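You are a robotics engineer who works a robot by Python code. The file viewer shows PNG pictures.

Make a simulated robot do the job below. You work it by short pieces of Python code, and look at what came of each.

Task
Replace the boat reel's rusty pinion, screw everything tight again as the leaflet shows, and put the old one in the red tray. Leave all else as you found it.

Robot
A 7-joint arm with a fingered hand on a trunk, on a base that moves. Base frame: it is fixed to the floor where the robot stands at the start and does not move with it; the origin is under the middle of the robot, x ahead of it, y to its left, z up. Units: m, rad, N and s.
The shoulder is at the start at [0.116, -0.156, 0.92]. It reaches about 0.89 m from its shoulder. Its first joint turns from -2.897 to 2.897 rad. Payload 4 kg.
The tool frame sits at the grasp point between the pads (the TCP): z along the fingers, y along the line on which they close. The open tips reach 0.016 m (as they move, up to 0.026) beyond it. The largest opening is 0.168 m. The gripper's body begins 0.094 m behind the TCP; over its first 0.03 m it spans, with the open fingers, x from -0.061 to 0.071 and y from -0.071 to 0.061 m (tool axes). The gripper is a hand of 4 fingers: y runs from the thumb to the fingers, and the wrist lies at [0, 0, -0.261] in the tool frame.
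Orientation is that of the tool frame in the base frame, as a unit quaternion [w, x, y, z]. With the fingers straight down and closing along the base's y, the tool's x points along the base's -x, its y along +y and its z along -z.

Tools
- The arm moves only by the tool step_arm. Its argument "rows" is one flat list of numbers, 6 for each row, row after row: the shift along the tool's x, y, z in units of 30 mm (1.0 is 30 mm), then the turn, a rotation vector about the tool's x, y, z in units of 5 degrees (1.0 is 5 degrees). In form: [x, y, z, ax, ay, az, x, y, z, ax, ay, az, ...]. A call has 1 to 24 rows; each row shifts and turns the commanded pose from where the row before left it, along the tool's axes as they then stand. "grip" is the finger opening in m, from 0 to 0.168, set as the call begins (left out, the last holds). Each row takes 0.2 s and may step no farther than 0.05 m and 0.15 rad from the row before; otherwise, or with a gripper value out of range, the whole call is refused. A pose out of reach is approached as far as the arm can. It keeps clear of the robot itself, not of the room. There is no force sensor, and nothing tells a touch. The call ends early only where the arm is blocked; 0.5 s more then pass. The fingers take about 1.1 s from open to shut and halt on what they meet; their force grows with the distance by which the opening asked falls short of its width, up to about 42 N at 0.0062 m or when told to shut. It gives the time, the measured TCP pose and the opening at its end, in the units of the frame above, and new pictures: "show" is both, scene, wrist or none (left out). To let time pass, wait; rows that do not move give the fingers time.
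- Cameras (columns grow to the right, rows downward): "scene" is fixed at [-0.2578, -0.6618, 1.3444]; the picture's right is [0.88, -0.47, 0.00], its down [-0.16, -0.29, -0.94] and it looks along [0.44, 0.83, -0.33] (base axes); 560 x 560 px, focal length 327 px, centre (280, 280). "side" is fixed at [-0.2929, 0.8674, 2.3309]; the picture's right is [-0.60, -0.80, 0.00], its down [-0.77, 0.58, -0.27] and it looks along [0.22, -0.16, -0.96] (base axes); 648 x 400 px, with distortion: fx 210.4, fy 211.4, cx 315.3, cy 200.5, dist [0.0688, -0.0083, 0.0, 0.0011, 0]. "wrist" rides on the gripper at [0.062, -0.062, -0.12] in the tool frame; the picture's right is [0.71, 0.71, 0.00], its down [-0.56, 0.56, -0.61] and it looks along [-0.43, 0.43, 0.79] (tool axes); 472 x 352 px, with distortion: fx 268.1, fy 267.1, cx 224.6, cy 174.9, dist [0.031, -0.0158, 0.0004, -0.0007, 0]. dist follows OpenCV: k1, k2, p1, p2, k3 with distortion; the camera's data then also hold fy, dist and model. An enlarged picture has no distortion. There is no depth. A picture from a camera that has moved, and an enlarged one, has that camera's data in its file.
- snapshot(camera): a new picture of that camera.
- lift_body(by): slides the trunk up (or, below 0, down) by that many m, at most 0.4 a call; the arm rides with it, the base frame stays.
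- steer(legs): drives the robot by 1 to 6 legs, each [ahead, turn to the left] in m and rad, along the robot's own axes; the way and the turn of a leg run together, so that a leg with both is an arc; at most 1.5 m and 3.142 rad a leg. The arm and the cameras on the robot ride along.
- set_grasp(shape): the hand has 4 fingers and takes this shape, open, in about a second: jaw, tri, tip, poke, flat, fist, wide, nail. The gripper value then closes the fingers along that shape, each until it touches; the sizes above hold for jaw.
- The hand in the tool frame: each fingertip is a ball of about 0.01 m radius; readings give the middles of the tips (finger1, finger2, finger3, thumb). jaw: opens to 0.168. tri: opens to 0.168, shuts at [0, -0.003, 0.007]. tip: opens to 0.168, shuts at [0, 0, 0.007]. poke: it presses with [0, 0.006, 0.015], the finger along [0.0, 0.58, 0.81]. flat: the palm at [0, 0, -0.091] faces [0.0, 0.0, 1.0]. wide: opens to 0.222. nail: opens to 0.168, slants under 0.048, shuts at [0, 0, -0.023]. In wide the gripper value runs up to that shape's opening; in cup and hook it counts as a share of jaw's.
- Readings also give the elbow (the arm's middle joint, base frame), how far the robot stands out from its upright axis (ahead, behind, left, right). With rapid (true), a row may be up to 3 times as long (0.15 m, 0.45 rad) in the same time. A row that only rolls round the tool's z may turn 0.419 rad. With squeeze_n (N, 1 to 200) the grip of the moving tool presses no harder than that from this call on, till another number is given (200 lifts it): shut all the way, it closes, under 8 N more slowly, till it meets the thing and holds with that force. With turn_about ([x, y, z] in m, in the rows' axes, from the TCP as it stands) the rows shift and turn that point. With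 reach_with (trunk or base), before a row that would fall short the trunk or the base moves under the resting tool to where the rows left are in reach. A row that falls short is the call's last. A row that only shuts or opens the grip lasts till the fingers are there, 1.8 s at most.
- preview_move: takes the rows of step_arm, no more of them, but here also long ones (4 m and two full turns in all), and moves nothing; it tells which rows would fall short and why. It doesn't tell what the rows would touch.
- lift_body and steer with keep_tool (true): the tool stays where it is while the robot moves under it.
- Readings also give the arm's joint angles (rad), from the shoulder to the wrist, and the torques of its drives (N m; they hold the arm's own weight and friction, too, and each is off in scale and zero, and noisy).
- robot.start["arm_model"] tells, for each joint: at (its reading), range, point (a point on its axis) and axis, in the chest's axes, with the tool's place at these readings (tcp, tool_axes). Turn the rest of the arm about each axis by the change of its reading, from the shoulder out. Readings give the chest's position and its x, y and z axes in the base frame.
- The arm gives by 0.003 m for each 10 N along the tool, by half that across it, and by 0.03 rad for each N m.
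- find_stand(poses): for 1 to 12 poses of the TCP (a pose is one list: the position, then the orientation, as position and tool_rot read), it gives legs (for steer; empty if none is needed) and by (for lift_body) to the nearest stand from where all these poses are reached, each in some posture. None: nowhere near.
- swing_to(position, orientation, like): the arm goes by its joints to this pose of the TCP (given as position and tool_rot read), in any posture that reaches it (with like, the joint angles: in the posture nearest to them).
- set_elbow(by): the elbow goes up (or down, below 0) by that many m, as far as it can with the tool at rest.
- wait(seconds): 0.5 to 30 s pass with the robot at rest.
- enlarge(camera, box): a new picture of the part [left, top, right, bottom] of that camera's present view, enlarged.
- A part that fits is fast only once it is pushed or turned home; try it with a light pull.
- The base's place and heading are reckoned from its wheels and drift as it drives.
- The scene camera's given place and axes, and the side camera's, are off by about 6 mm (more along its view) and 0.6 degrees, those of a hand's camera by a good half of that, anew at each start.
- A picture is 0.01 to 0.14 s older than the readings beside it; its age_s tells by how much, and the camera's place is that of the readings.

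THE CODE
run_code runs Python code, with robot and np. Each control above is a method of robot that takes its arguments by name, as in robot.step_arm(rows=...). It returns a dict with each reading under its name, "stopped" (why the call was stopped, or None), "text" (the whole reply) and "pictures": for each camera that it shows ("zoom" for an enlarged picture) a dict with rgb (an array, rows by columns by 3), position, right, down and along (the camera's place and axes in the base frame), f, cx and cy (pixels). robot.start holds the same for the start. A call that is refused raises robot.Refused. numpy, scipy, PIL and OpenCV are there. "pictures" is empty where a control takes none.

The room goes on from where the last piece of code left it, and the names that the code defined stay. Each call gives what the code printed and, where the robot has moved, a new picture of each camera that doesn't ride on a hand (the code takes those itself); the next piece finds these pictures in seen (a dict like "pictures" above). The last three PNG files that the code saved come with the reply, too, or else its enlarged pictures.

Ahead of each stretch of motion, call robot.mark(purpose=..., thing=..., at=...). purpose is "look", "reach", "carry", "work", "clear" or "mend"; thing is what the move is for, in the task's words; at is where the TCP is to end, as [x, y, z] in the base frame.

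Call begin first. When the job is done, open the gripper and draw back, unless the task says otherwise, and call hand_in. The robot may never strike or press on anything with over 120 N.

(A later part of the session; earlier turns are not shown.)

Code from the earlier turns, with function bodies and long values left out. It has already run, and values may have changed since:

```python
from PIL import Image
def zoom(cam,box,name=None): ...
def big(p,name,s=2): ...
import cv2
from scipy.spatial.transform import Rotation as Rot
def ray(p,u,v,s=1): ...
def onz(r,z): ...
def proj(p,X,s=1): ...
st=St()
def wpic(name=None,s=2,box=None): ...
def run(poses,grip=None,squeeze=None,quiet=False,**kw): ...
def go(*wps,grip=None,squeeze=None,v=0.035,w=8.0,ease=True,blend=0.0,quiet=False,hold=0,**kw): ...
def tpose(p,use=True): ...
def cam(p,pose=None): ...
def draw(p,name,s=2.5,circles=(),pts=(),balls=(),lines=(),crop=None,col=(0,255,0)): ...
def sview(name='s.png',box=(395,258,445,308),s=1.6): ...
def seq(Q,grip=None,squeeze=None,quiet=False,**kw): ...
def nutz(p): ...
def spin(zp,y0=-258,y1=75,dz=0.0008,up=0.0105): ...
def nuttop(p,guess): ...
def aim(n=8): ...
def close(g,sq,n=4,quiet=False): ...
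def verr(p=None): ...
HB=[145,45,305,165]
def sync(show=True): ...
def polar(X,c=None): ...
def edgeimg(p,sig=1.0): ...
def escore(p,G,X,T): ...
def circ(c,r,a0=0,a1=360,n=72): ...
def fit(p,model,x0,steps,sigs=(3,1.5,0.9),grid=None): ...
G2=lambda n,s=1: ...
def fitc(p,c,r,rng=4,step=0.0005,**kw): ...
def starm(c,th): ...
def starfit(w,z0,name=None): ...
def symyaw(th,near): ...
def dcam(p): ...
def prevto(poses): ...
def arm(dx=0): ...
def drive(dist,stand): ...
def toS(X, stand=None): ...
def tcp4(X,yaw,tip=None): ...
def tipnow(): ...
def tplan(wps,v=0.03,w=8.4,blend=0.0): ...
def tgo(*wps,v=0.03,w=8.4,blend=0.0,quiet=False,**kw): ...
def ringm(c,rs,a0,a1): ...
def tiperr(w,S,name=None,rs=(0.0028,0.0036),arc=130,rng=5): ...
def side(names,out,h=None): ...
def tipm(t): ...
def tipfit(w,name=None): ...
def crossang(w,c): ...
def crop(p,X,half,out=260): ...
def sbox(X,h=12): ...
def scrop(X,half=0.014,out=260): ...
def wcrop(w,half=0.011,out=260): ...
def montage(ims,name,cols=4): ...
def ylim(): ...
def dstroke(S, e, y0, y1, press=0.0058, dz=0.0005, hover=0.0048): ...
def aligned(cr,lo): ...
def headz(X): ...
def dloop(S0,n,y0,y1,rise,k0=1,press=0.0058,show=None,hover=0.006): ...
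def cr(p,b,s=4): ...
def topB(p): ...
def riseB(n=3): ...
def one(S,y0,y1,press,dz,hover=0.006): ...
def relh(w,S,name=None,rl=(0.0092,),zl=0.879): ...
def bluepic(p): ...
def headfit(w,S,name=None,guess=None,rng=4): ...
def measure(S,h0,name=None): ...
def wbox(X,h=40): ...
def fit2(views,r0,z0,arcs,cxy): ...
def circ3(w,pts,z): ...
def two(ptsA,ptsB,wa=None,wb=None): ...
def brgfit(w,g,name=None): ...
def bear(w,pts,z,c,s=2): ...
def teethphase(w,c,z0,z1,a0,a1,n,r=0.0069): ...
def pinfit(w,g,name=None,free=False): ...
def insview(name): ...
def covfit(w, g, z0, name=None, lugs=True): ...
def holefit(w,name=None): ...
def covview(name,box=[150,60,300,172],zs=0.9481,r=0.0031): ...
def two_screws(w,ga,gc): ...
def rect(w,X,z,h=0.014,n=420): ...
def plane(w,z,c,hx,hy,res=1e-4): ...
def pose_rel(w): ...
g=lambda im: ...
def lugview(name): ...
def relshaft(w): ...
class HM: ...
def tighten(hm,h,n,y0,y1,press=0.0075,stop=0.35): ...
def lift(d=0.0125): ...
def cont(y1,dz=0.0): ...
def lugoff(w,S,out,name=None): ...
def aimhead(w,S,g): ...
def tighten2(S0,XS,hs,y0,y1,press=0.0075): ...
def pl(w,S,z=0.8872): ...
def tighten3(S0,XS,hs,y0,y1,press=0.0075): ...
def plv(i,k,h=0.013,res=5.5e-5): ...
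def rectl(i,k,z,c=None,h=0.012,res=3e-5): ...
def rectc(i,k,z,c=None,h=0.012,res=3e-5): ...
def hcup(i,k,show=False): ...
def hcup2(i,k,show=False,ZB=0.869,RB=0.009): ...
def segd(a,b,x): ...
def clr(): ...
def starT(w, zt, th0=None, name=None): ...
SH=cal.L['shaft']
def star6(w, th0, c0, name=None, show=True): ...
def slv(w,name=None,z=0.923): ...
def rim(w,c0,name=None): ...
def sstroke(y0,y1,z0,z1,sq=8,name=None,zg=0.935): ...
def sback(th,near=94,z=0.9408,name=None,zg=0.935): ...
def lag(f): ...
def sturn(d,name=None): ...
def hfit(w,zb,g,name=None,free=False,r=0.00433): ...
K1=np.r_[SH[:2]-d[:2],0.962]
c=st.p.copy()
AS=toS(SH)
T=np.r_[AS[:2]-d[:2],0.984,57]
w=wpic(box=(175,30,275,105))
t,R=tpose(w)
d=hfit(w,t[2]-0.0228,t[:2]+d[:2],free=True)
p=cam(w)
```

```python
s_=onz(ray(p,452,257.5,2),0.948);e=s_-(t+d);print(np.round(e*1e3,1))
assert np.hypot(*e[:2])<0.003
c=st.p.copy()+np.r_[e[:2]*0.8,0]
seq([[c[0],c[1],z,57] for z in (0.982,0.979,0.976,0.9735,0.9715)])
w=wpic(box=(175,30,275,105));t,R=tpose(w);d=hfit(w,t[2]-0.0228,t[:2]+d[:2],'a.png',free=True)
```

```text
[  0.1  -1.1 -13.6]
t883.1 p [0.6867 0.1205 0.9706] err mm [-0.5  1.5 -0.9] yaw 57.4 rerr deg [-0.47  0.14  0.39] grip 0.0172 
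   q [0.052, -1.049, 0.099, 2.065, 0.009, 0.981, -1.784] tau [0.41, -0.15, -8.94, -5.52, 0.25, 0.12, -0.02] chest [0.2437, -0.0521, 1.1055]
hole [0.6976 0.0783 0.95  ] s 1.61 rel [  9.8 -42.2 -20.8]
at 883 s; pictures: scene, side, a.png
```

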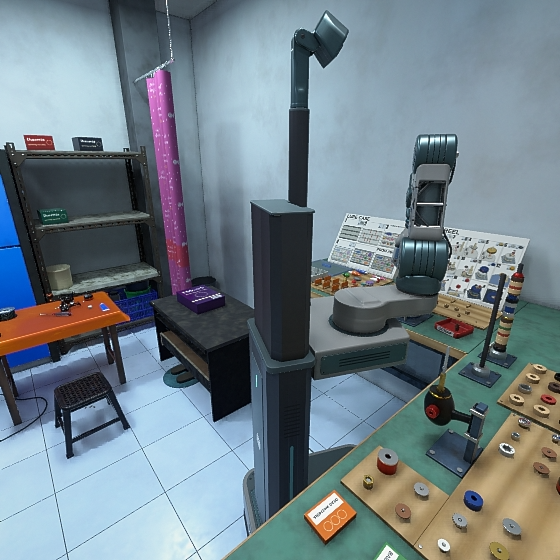

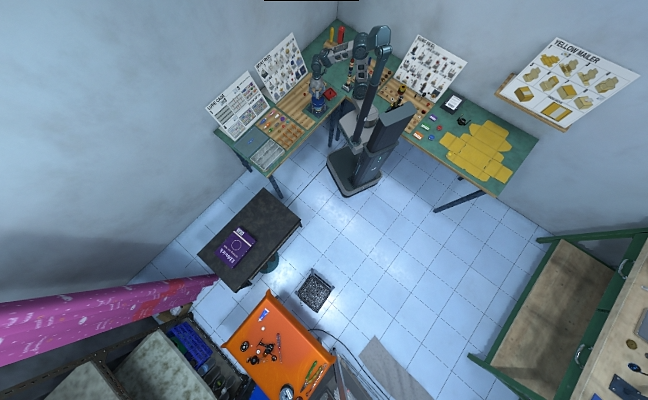

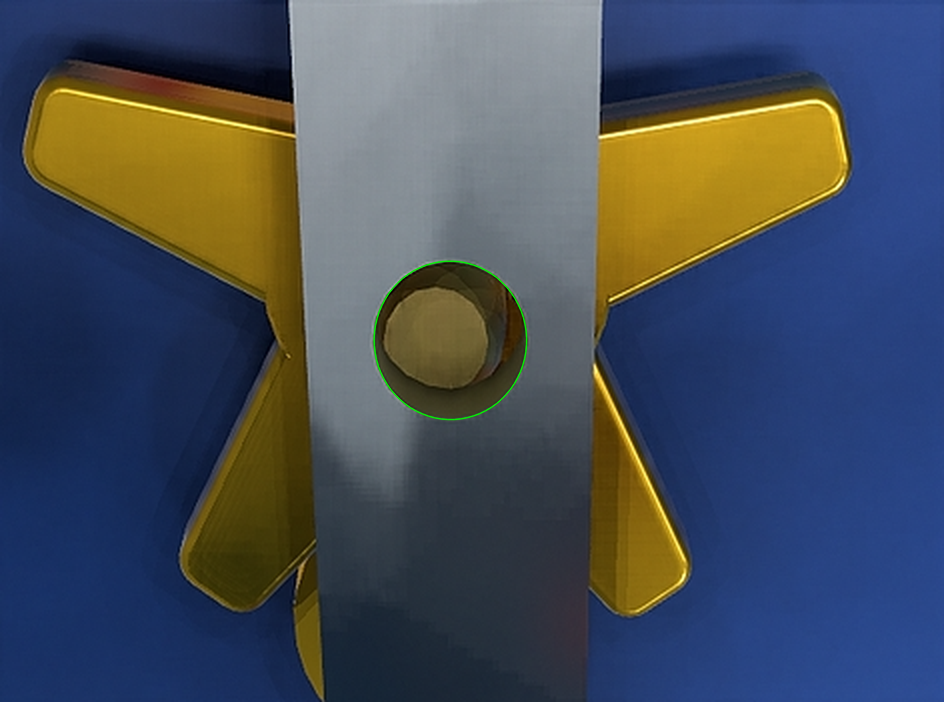

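```python
c=st.p.copy()+[0.0008,0.0004,0]
seq([[c[0],c[1],z,57] for z in (0.9712,0.969,0.966,0.9635,0.9615,0.9603)])
w=wpic(box=(175,30,275,105));t,R=tpose(w);p=cam(w);sh,s=fitc(p,SH,0.0031);print(sh,s);draw(p,'a.png',2,circles=[(sh,0.0031),(np.r_[sh[:2],0.938],0.00433)])
w38=st.W[39];big(wpic(box=HB),'b.png',2);big(w38,'c.png',2)
```

```text
t884.7 p [0.6883 0.1205 0.961 ] err mm [0.3 1.1 0.7] yaw 57.5 rerr deg [-0.61 -0.07  0.49] grip 0.0171 
   q [0.052, -1.047, 0.122, 2.072, 0.016, 0.953, -1.791] tau [2.22, 1.08, -7.81, -4.52, 0.48, 0.17, 0.0] chest [0.2434, -0.052, 1.1054]
[0.7004 0.0776 0.948 ] 0.9350783459712729
at 885 s; pictures: scene, side, a.png, b.png, c.png
```

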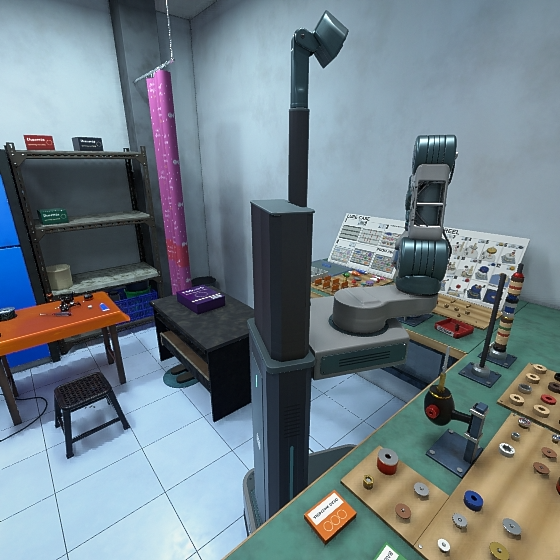

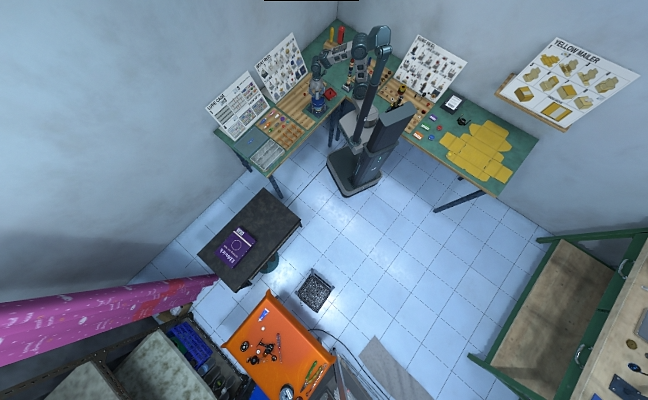

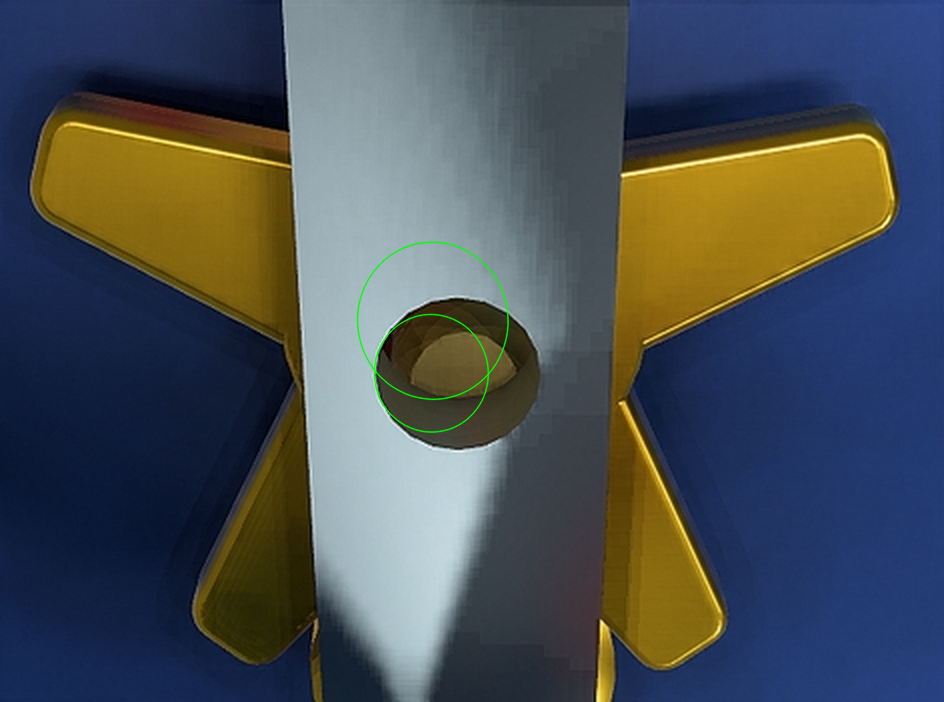

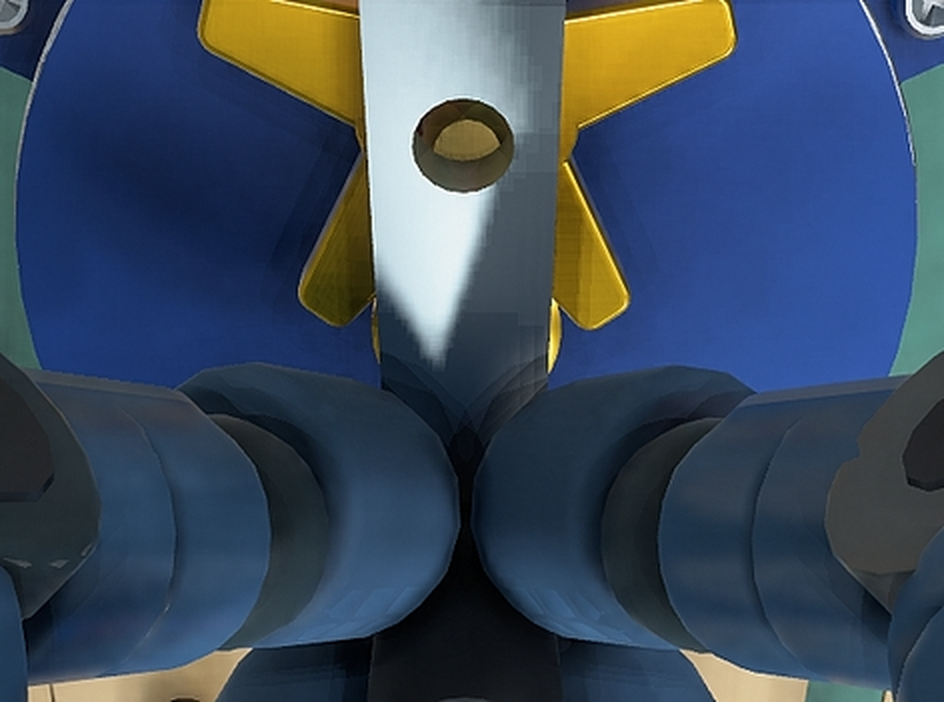

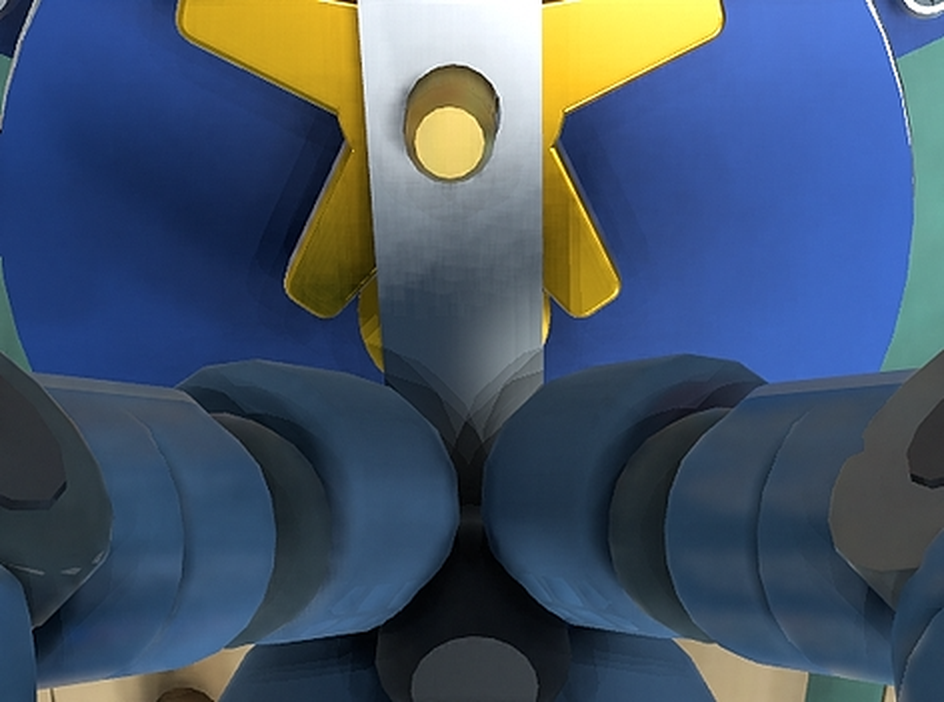

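```python
p2=zoom('side',(300,80,340,115));big(p2,'a.png',1.2);sview('b.png',(395,258,445,308),1.4)
for i,g in [(38,None),(39,None),(40,None)]+[(len(st.W)-k,None) for k in (3,)]:
    w=st.W[i];p=cam(w);t,R=tpose(w)
    x,s=fit(p,lambda y:circ([y[0],y[1],0.9481],y[2]),[SH[0],SH[1],0.003],[3e-4,3e-4,1e-4],grid=[(a,b,0) for a in range(-7,8) for b in range(-7,8)],sigs=(2,1.2,0.8));print(i,t,'disc',x*1e3,s)
big(st.W[40],'c.png',2)
```

```text
38 [0.6892 0.1235 0.9608] disc [698.9649  78.1884   2.9678] 1.819300233425731
39 [0.6879 0.1208 0.9613] disc [698.5787  78.0706   2.9902] 1.7409102423848095
40 [0.6885 0.1218 0.9693] disc [698.8651  78.5884   2.9923] 2.074884684671661
348 [0.6878 0.1205 0.9708] disc [698.6787  78.1576   3.0496] 1.0630007726920796
at 885 s; pictures: a.png, b.png, c.png
```

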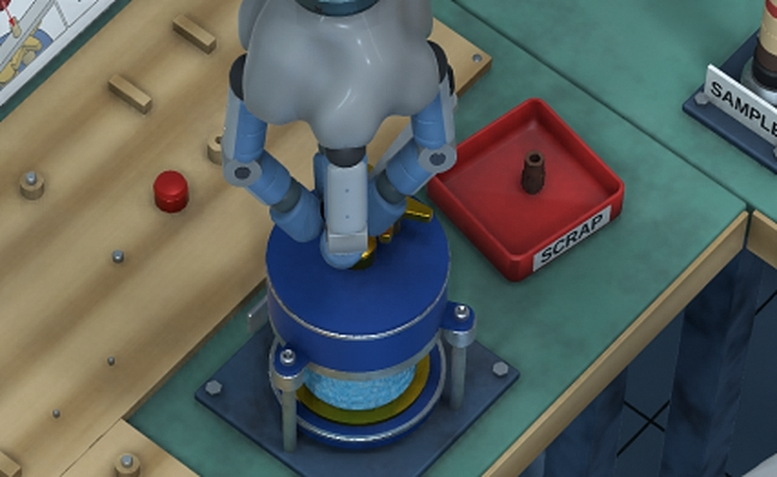

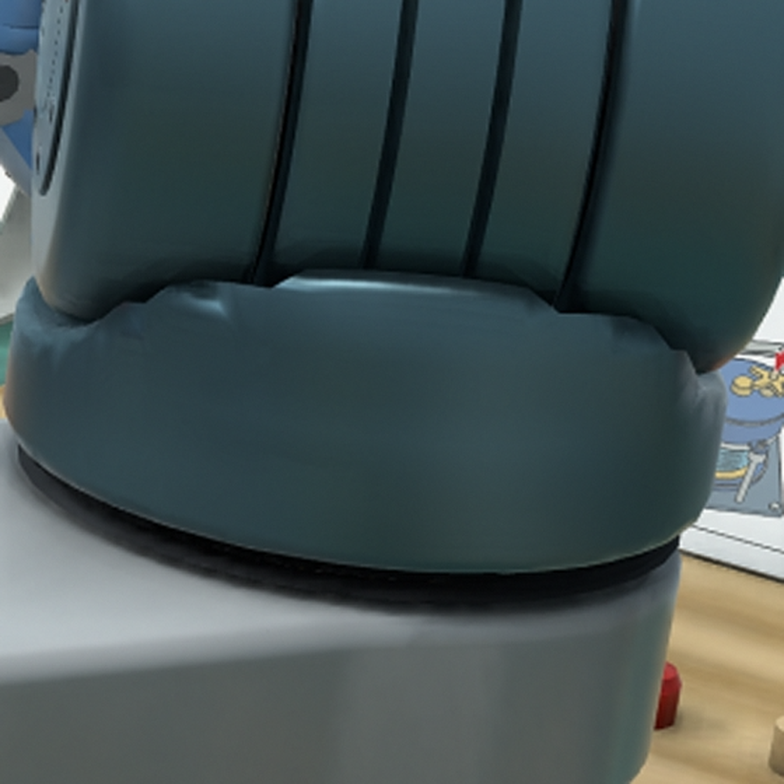

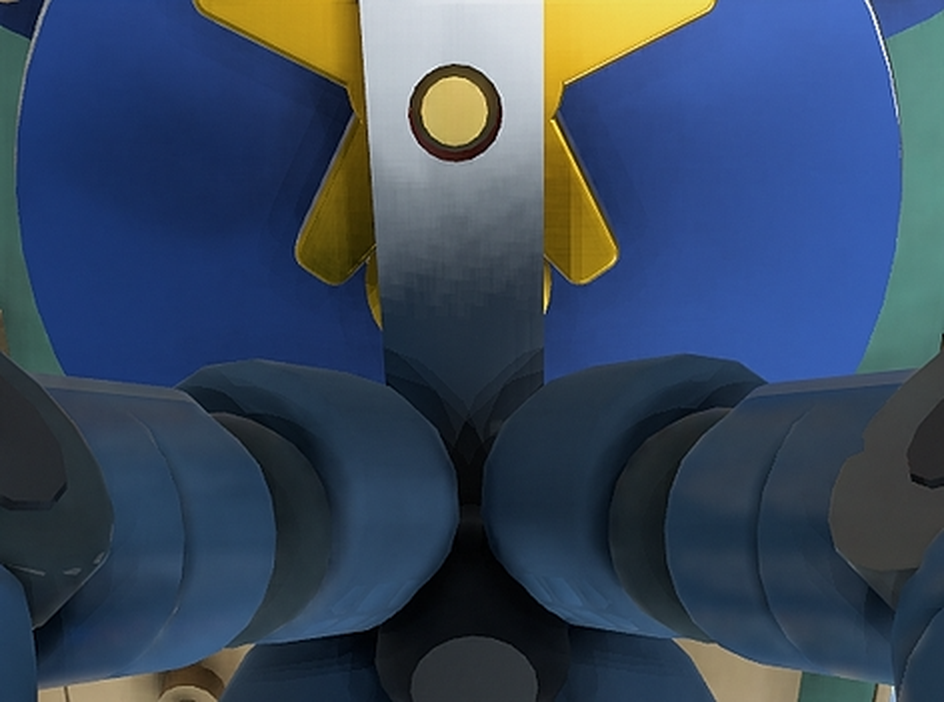

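```python
robot.mark(purpose='mend',thing='handle',at=[float(st.p[0]),float(st.p[1]),0.9745])
c=st.p.copy();seq([[c[0],c[1],z,57] for z in (0.963,0.967,0.9715,0.9745)])
w=wpic(box=(175,30,275,105));big(w,'a.png',2);wf=wpic(box=(125,0,325,150));big(wf,'b.png',2);big(st.W[41],'c.png',2)
```

```text
t886.0 p [0.6895 0.1171 0.9725] err mm [ 1.5 -2.3 -2. ] yaw 57.4 rerr deg [-0.37  0.19  0.39] grip 0.0165 
   q [0.058, -1.044, 0.096, 2.061, 0.005, 0.988, -1.791] tau [0.16, -0.19, -10.09, -6.51, 0.05, 0.03, 0.05] chest [0.2439, -0.0521, 1.1054]
at 886 s; pictures: scene, side, a.png, b.png, c.png
```

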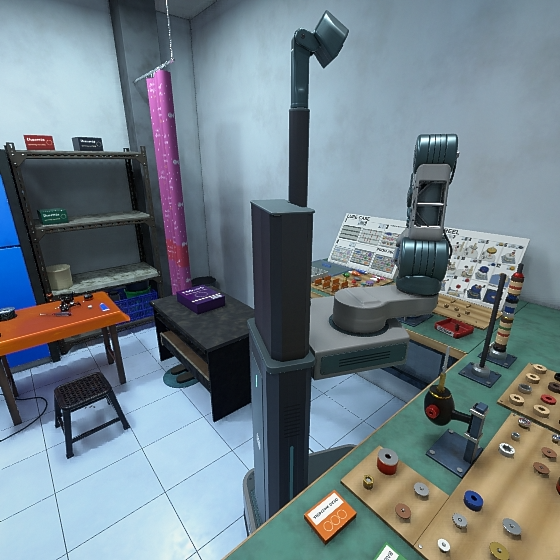

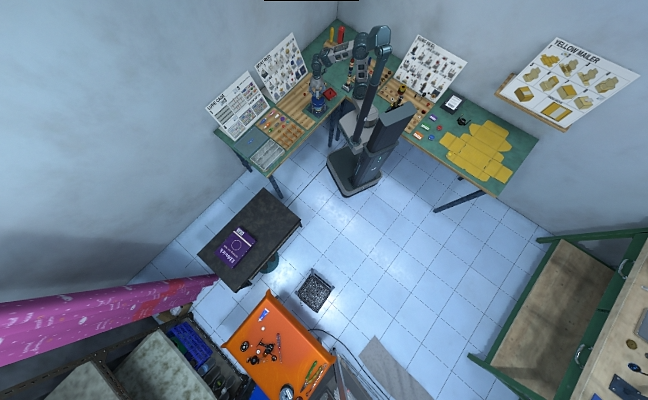

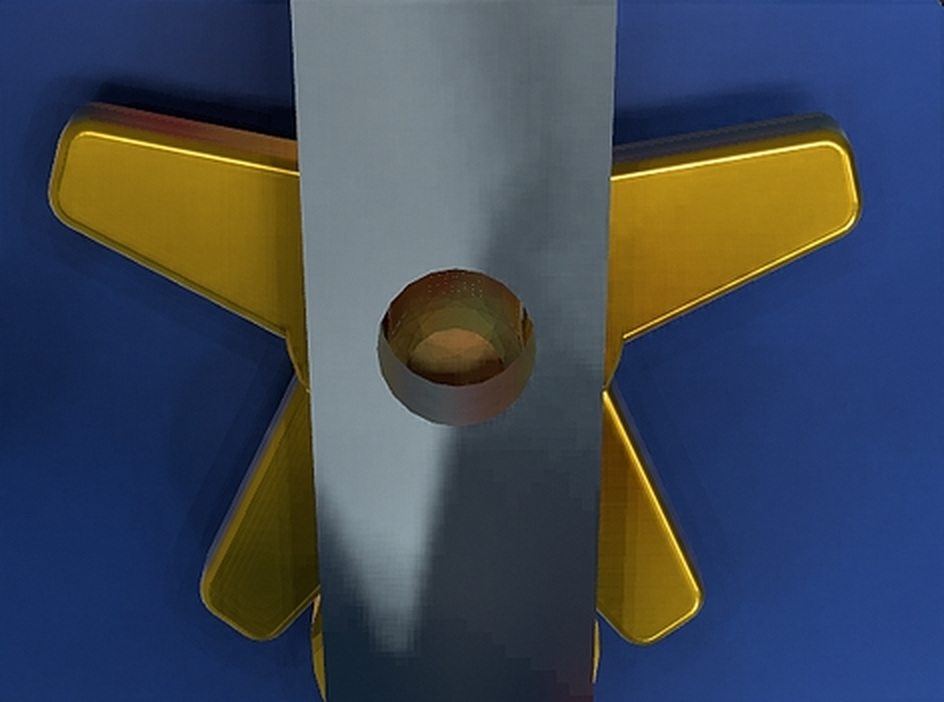

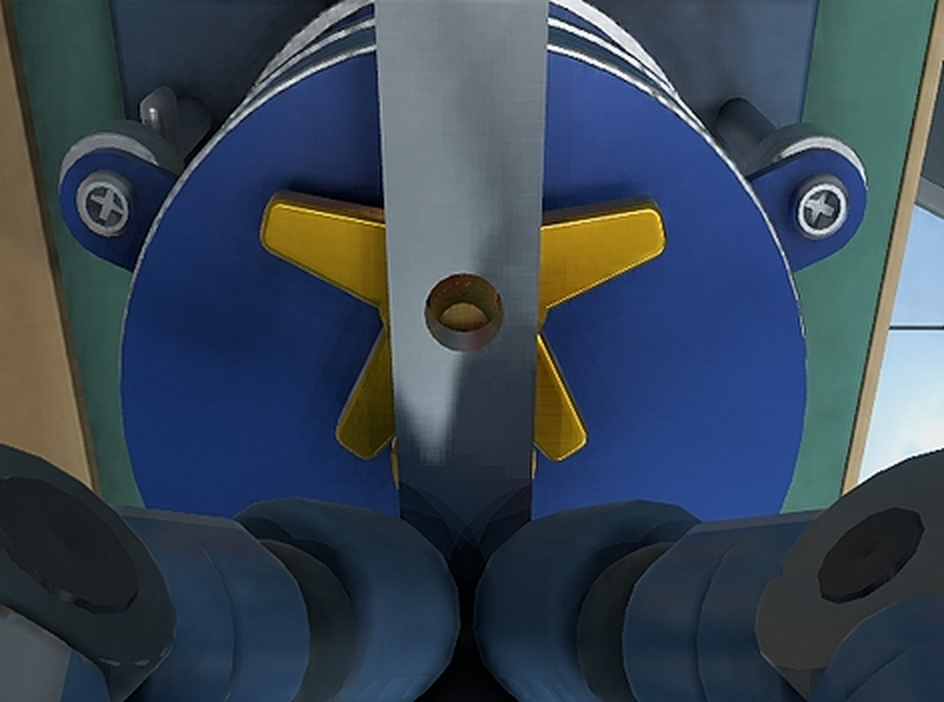

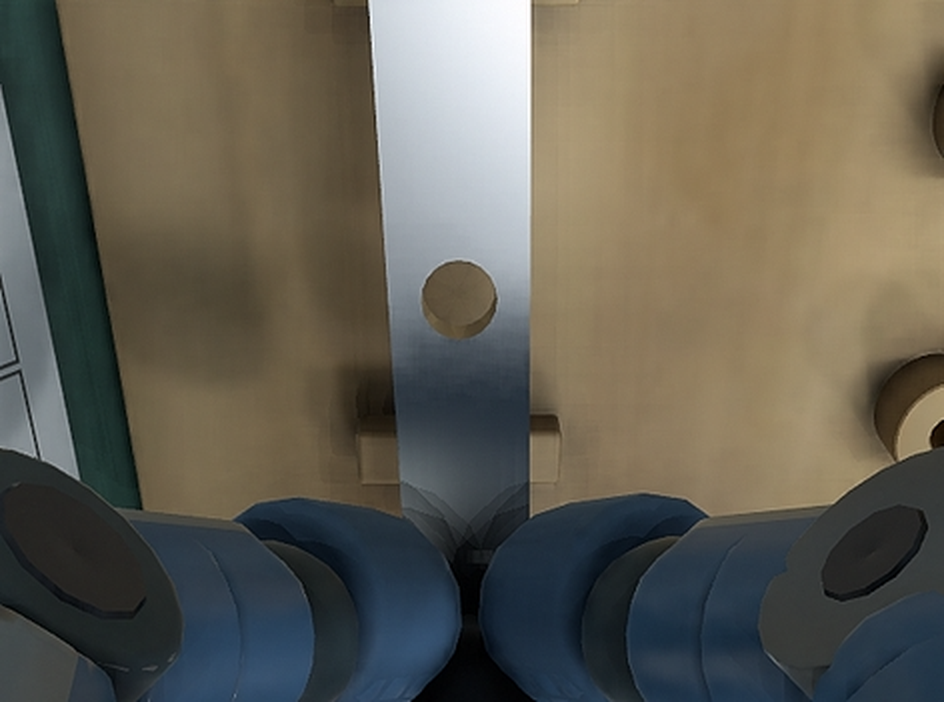

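```python
RH=0.00425
def barm(y,th,hw,b):
    # y: hole top centre xyz, bearing of far end, pitch (far end up), roll
    Rr=Rot.from_euler('z',y[3],degrees=True).as_matrix()@Rot.from_euler('y',-y[4],degrees=True).as_matrix()@Rot.from_euler('x',y[5],degrees=True).as_matrix()
    X1,T1=circ([0,0,0],RH,0,360,48);X2,T2=circ([0,0,-th],RH,125,235,24)
    u=np.linspace(-0.017,0.016,16)[:,None];X3=np.r_[u*[1,0,0]+[0,hw,0],u*[1,0,0]+[0,-hw,0]];T3=np.tile([1.,0,0],(32,1))
    X=np.r_[X1,X2,X3];T=np.r_[T1,T2,T3];return X@Rr.T+y[:3],T@Rr.T
def dots(p,X,name):
    im=np.array(Image.fromarray(p['rgb']).resize((p['rgb'].shape[1]*2,p['rgb'].shape[0]*2),Image.LANCZOS))
    for a in proj(p,X,2): cv2.circle(im,(int(round(a[0])),int(round(a[1]))),2,(0,255,0),-1)
    Image.fromarray(im).save(name)
ids={ 'rest':[i for i in range(340,352) if abs(st.W[i]['cp'][2]-0.8445)<1e-3][0],'hover':[i for i in range(340,352) if abs(st.W[i]['cp'][2]-0.984)<1e-3][0]};print(ids,w['id'])
wr=st.W[ids['rest']];p=cam(wr);t,R=tpose(wr)
x,s=fit(p,lambda y:barm(np.r_[y[:4],0,0],y[4],y[5],0),[0.9482,0.0614,0.8222,-77,0.005,0.008],[3e-4,3e-4,1e-3,1,5e-4,2e-4],sigs=(2,1.2,0.8,0.8));print(x,s);TH,HW=x[4:6]
def barfit(w,c0,pitch0,name=None):
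    p=cam(w);t,R=tpose(w);best=None
    for dp in (-3,0,3):
        x,s=fit(p,lambda y:barm(np.r_[y,0],TH,HW,0),np.r_[t+c0,-77,pitch0+dp],[4e-4,4e-4,1e-3,1,2],grid=[(a,b,0,0,0) for a in range(-6,7) for b in range(-6,7)],sigs=(3,2,1.2,0.8,0.8))
        if best is None or s>best[1]: best=(x,s)
    x,s=best;x2,s2=fit(p,lambda y:barm(y,TH,HW,0),np.r_[x,0],[1e-4,1e-4,3e-4,0.3,0.5,1.5],sigs=(1.2,0.8))
    print(w['id'],'rel',np.round((x2[:3]-t)*1e3,1),'bearing %.1f pitch %.1f roll %.1f'%tuple(x2[3:]),'s %.2f'%s2)
    if name: dots(p,barm(x2,TH,HW,0)[0],name)
    return x2
xh=barfit(st.W[ids['hover']],[0.0098,-0.0425,-0.0195],0,'b.png');xb=barfit(w,[0.0095,-0.044,-0.014],7,'a.png');barfit(st.W[40],[0.0102,-0.0432,-0.021],0);barfit(wf,xb[:3]-tpose(w)[0],7)
```

```text
{'rest': 345, 'hover': 347} 351
[  0.9481   0.0612   0.8219 -76.2098   0.005    0.008 ] 1.6772484108066854
347 rel [ 10.  -42.5 -19.7] bearing -77.2 pitch -0.3 roll 0.9 s 1.38
351 rel [  9.8 -44.  -13.2] bearing -77.6 pitch 7.4 roll -0.5 s 1.53
40 rel [ 10.2 -43.1 -20.9] bearing -76.8 pitch 1.1 roll -1.7 s 1.89
352 rel [  9.8 -44.  -13.4] bearing -77.6 pitch 7.2 roll -0.1 s 1.53
at 886 s; pictures: b.png, a.png
```

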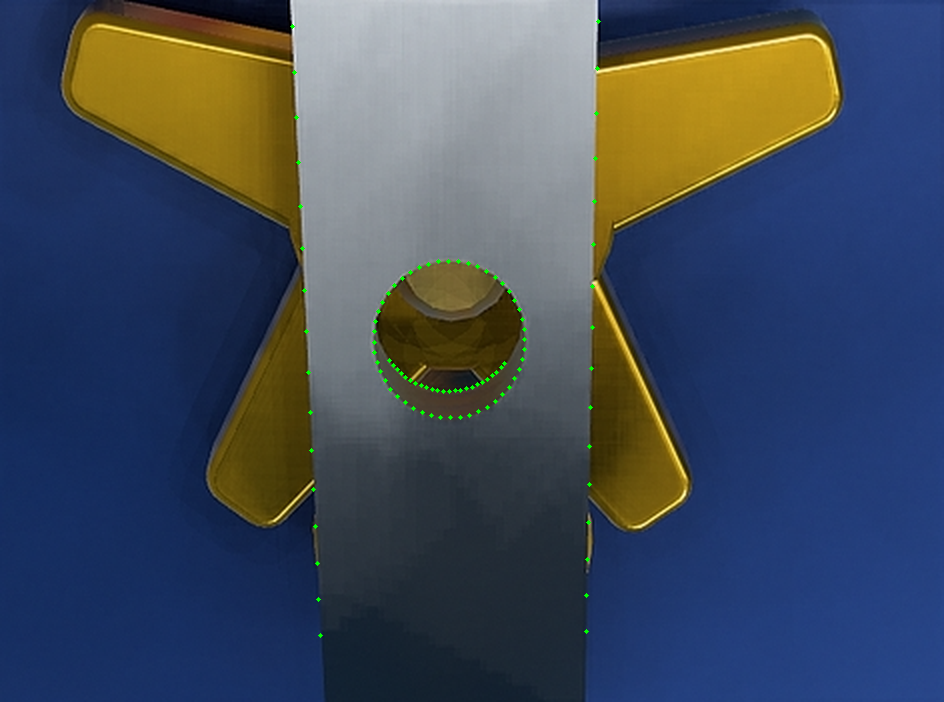

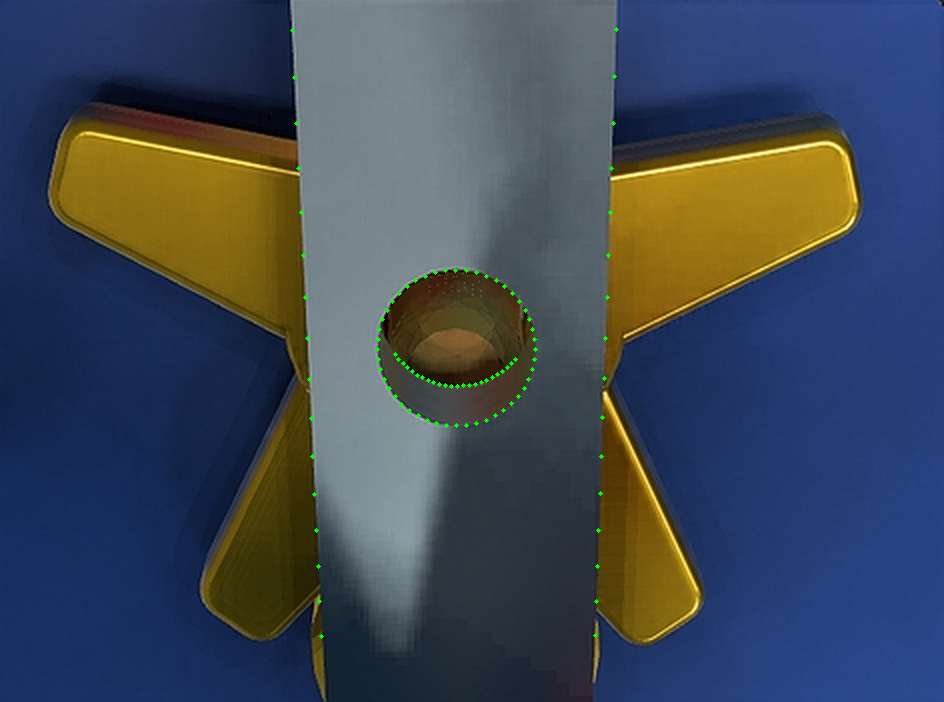

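```python
def starxy(w):
    p=cam(w);X0,T0=starm(np.zeros(3),64.6);u=np.array([np.cos(np.radians(-77.5)),np.sin(np.radians(-77.5))]);m=np.abs(X0[:,0]*-u[1]+X0[:,1]*u[0])>0.0105
    x,s=fit(p,lambda y:(X0[m]+[y[0],y[1],0.9331],T0[m]),SH[:2],[4e-4,4e-4],grid=G2(6),sigs=(3,1.5,1));return x,s
for i in (40,348):
    p=cam(st.W[i]);x,s=fit(p,lambda y:circ([y[0],y[1],0.9481],0.003),SH[:2],[3e-4,3e-4],grid=G2(7),sigs=(2,1.2,0.8));print(i,'disc',x,'star',starxy(st.W[i]))
p=cam(w);sd=onz(ray(p,456,384,2),0.9481);print('now disc',sd,'star',starxy(w))
```

```text
40 disc [0.6989 0.0786] star (array([0.6992, 0.0784]), np.float64(0.86186624430865))
348 disc [0.6987 0.0781] star (array([0.6984, 0.0789]), np.float64(1.2715080010972202))
now disc [0.699  0.0778 0.9481] star (array([0.6992, 0.0776]), np.float64(1.2705930765645073))
at 886 s; pictures: none, as the robot has not moved
```

```python
def barR(y): return Rot.from_euler('z',y[3],degrees=True).as_matrix()@Rot.from_euler('y',-y[4],degrees=True).as_matrix()@Rot.from_euler('x',y[5],degrees=True).as_matrix()
t,R=tpose(w);hb=xb[:3]+barR(xb)@[0,0,-TH];HBt=R.T@(hb-t);print('hole bottom',hb,HBt)
ax=np.array([-np.sin(np.radians(xb[3])),np.cos(np.radians(xb[3])),0]);dR=Rot.from_rotvec(ax*np.radians(7.3)).as_matrix()
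print('far end dir',dR@barR(xb)[:,0])
dh=np.r_[sd[:2],0.9505]-hb;print('shift of hole',dh*1e3)
p0,R0=st.p.copy(),st.R.copy();h0=p0+R0@HBt
# the arm now stands (+1.5,-2.3,-2) off its aim, from the lift; count on half of that to go
dh2=dh+np.array([0.0005,-0.0012,-0.0007]);P_=[]
for a,b in ((0.25,0.1),(0.6,0.3),(0.9,0.6),(1,0.85),(1,1)):
    Ri=Rot.from_rotvec(ax*np.radians(7.3*a)).as_matrix()@R0;P_.append((h0+dh2*[a,a,b]-Ri@HBt,Ri))
run(P_)
w=wpic(box=(175,30,275,105));t,R=tpose(w);xb=barfit(w,R@HBt+[0,0,TH],0,'a.png');hb=xb[:3]+barR(xb)@[0,0,-TH];sx,_=starxy(w);print('hole bottom',hb,'star',sx,'err',np.round((sx-hb[:2])*1e3,1))
```

```text
hole bottom [0.7002 0.0721 0.9544] [ 0.0319 -0.0325  0.0185]
far end dir [ 0.2148 -0.9767  0.0012]
shift of hole [-1.2012  5.7274 -3.9452]
t887.4 p [0.6887 0.1203 0.9744] err mm [ 0.8 -1.  -1.1] yaw 57.5 rerr deg [-0.    0.2   0.25] grip 0.017 
   q [0.127, -0.997, 0.082, 2.082, -0.192, 0.915, -1.74] tau [0.86, -0.13, -9.49, -6.55, -0.12, -0.22, -0.02] chest [0.2439, -0.0521, 1.1054]
353 rel [  9.2 -41.8 -19.7] bearing -77.8 pitch -1.4 roll 0.1 s 1.34
hole bottom [0.6987 0.0791 0.9501] star [0.6989 0.0783] err [ 0.2 -0.8]
at 887 s; pictures: scene, side, a.png
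```

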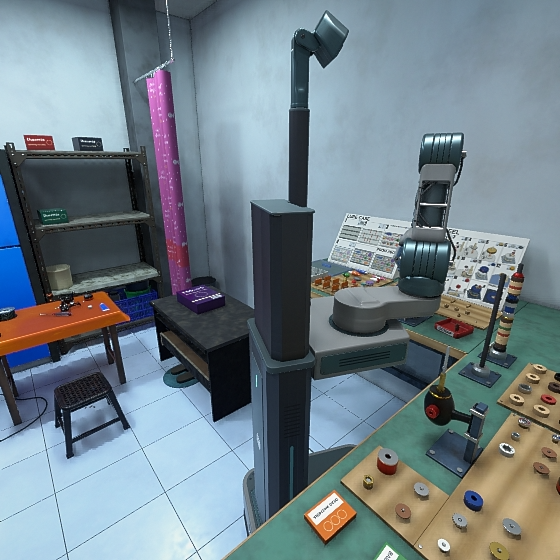

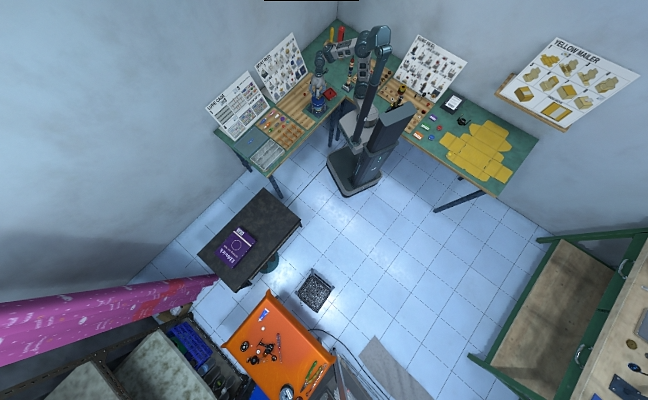

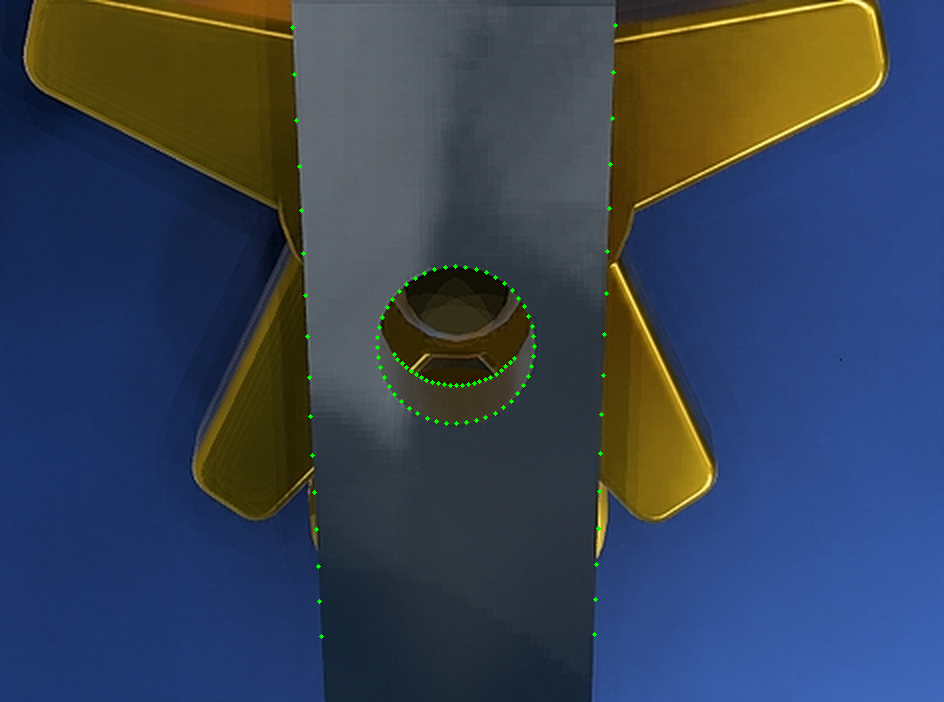

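```python
p=cam(w);x,s=fit(p,lambda y:circ([y[0],y[1],0.9481],0.003,102-65,102+65,30),sx,[2e-4,2e-4],grid=G2(4),sigs=(1.5,1,0.8));print('disc',x,s,np.round((x-hb[:2])*1e3,2))
e=0.5*(x+sx)-hb[:2];assert np.linalg.norm(e)<0.002
def mv(*ds,**kw):
    p0,R0=st.p.copy(),st.R.copy();return run([(p0+np.array(a),R0) for a in ds],**kw)
def barchk(name='a.png'):
    w=wpic(box=(175,30,275,105));t,R=tpose(w);xb=barfit(w,R@HBt+[0,0,TH],0,name);hb=xb[:3]+barR(xb)@[0,0,-TH];sx,_=starxy(w);print('hole bottom',hb,'star',sx,'err',np.round((sx-hb[:2])*1e3,1));return w,xb,hb,sx
mv(np.r_[e*0.6,-0.0002],np.r_[e*0.8,-0.001],np.r_[e*0.8,-0.002],np.r_[e*0.8,-0.003])
w,xb,hb,sx=barchk()
```

```text
disc [0.6991 0.0788] 1.3547773143305348 [ 0.38 -0.31]
t888.5 p [0.6894 0.1204 0.9724] err mm [ 1.3 -0.5 -0.1] yaw 57.5 rerr deg [-0.    0.2   0.25] grip 0.0169 
   q [0.126, -0.997, 0.087, 2.086, -0.19, 0.906, -1.742] tau [0.05, -0.18, -9.76, -6.36, -0.17, -0.13, 0.02] chest [0.2439, -0.0522, 1.1054]
354 rel [  9.2 -41.8 -19.6] bearing -77.9 pitch -1.3 roll 0.3 s 1.27
hole bottom [0.6996 0.0786 0.9476] star [0.6994 0.0776] err [-0.2 -1.1]
at 889 s; pictures: scene, side, a.png
```

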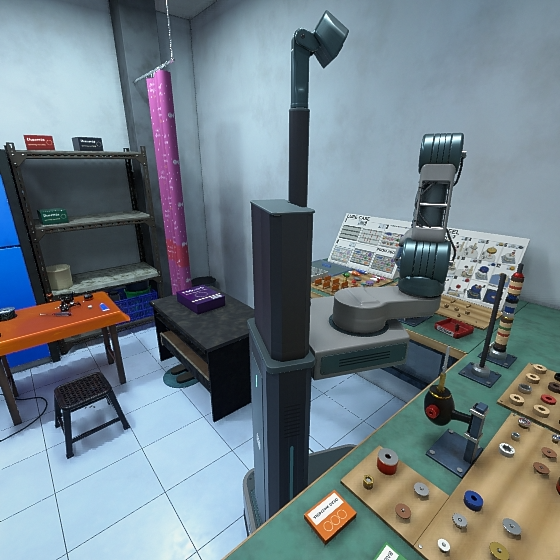

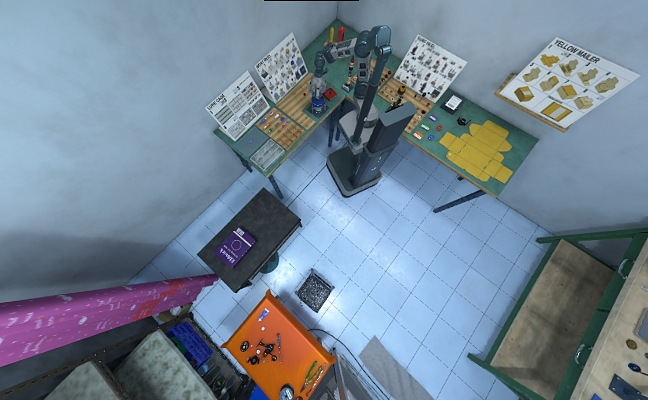

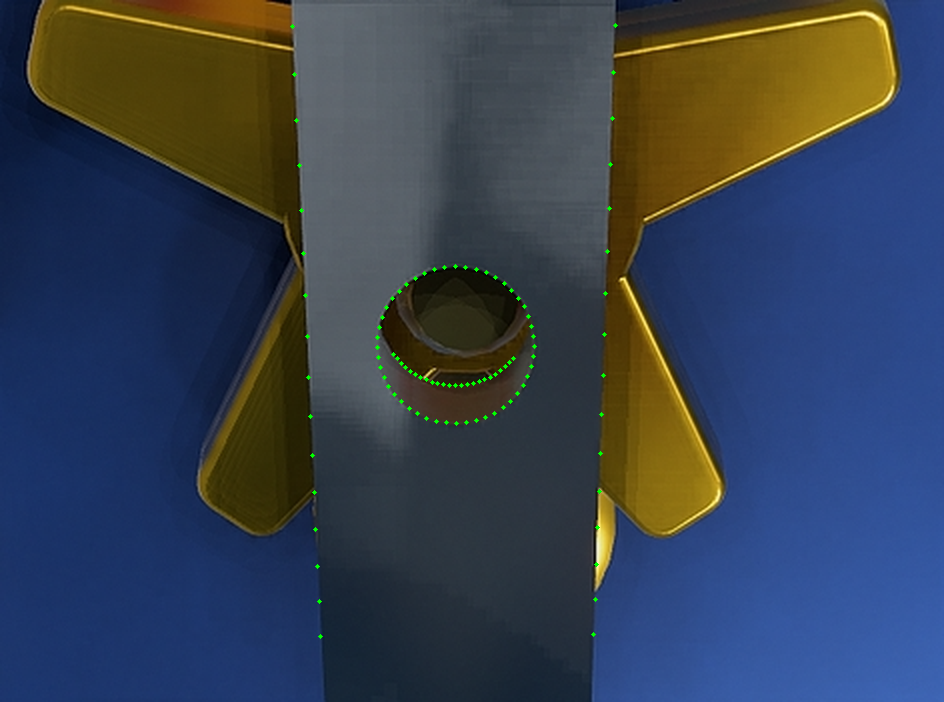

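```python
e=np.array([-0.0004,-0.0007])
mv(np.r_[e,-0.0001],np.r_[e,-0.0008],np.r_[e,-0.002],np.r_[e,-0.0035])
w,xb,hb,sx=barchk()
```

```text
t889.8 p [0.689  0.1212 0.969 ] err mm [1.3 1.  0. ] yaw 57.5 rerr deg [-0.16  0.24  0.26] grip 0.0169 
   q [0.126, -0.998, 0.094, 2.091, -0.185, 0.895, -1.745] tau [-0.15, -0.26, -10.21, -6.73, -0.4, -0.37, 0.03] chest [0.2439, -0.0523, 1.1054]
355 rel [  9.  -41.9 -19.4] bearing -77.8 pitch -4.7 roll -1.9 s 1.44
hole bottom [0.6987 0.0794 0.9444] star [0.6989 0.0787] err [ 0.2 -0.7]
at 890 s; pictures: scene, side, a.png
```

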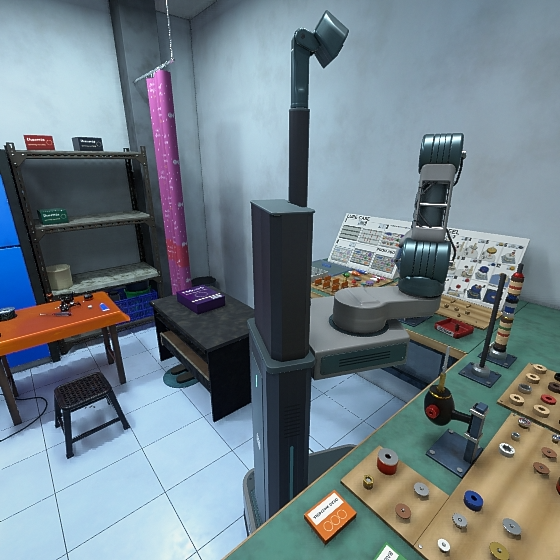

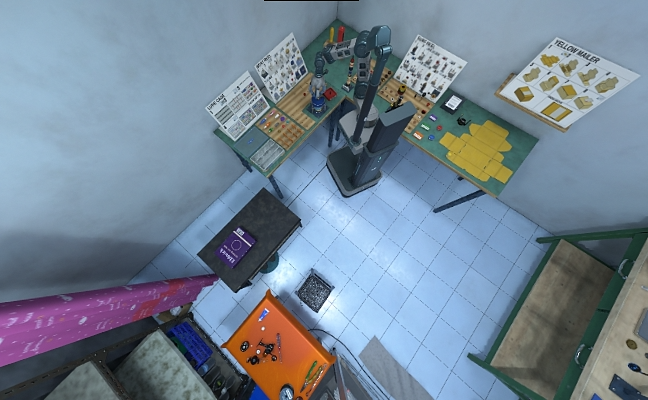

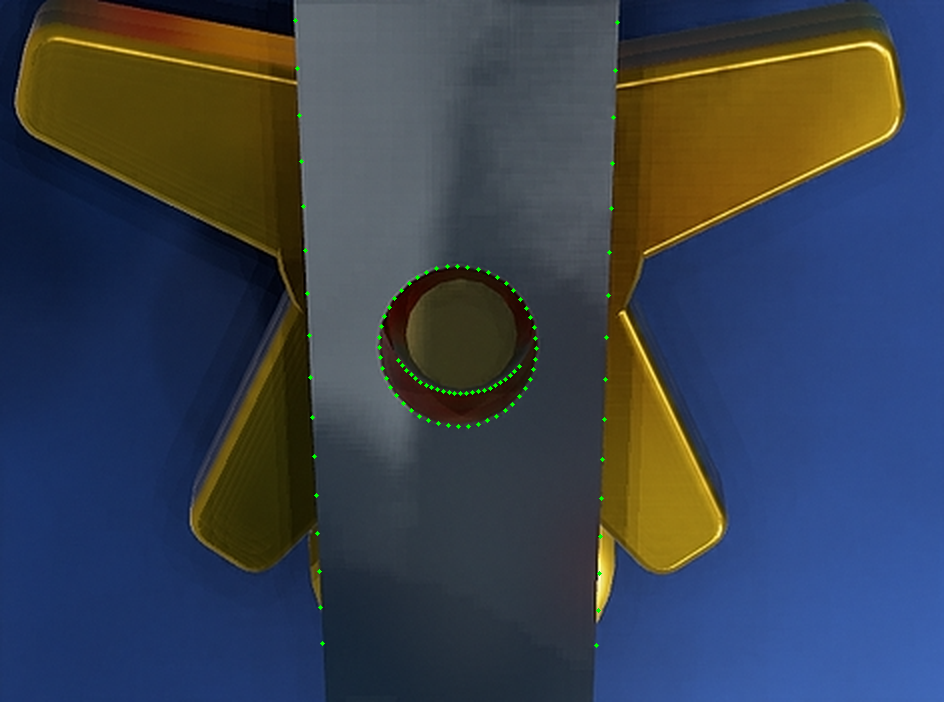

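```python
robot.mark(purpose='carry',thing='handle',at=[float(st.p[0]),float(st.p[1]),float(st.p[2]-0.0112)])
mv(*[[0,-0.0002,-a] for a in (0.0015,0.004,0.0065,0.0085,0.010,0.011)])
def barz(w,name=None):
    p=cam(w);t,R=tpose(w);x,s=fit(p,lambda y:circ([y[0],y[1],0.9481],0.003),SH[:2],[3e-4,3e-4],grid=G2(7),sigs=(2,1.2,0.8))
    def m(y):
        X,T=barm(np.r_[y[:4],0,0],TH,HW,0);k=np.r_[0:10,39:48,72:104];return X[k],T[k]
    y,s2=fit(p,m,np.r_[x,0.9385,-77.5],[2e-4,2e-4,1e-3,0.5],grid=[(a,b,c_,0) for a in (-2,0,2) for b in (-3,-1.5,0,1.5,3) for c_ in (-2,0,2,4)],sigs=(2,1.2,0.8))
    y2,s3=fit(p,lambda y:m(np.r_[x[0]+y[0],x[1]+y[0]*0.21,y[1],y[2]]),[0,0.9385,-77.5],[2e-4,1e-3,0.5],grid=[(a,c_,0) for a in (-2,0,2) for c_ in range(-3,6)],sigs=(2,1.2,0.8))
    print(w['id'],'disc',x,'bar free',y,'coax',y2,'rel z %.1f'%((y[2]-t[2])*1e3))
    if name: dots(p,m(y)[0],name)
w=wpic(box=(175,30,275,105));barz(w,'a.png');barz(st.W[38]);barz(st.W[39])
```

```text
t891.6 p [0.6892 0.1196 0.9582] err mm [ 1.5 -0.4  0.2] yaw 57.5 rerr deg [-0.    0.2   0.25] grip 0.0167 
   q [0.127, -1.002, 0.115, 2.108, -0.176, 0.859, -1.756] tau [0.45, 0.13, -10.15, -6.24, -0.03, -0.12, 0.04] chest [0.2438, -0.0521, 1.1054]
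356 disc [0.6987 0.0782] bar free [  0.699    0.0786   0.9386 -78.0963] coax [  0.0003   0.9392 -77.9617] rel z -19.2
38 disc [0.699  0.0782] bar free [  0.6988   0.0781   0.9382 -77.7663] coax [ -0.0001   0.9381 -76.9222] rel z -22.6
39 disc [0.6986 0.0781] bar free [  0.6984   0.0775   0.9412 -76.246 ] coax [ -0.0003   0.9396 -76.9773] rel z -20.1
at 892 s; pictures: scene, side, a.png
```

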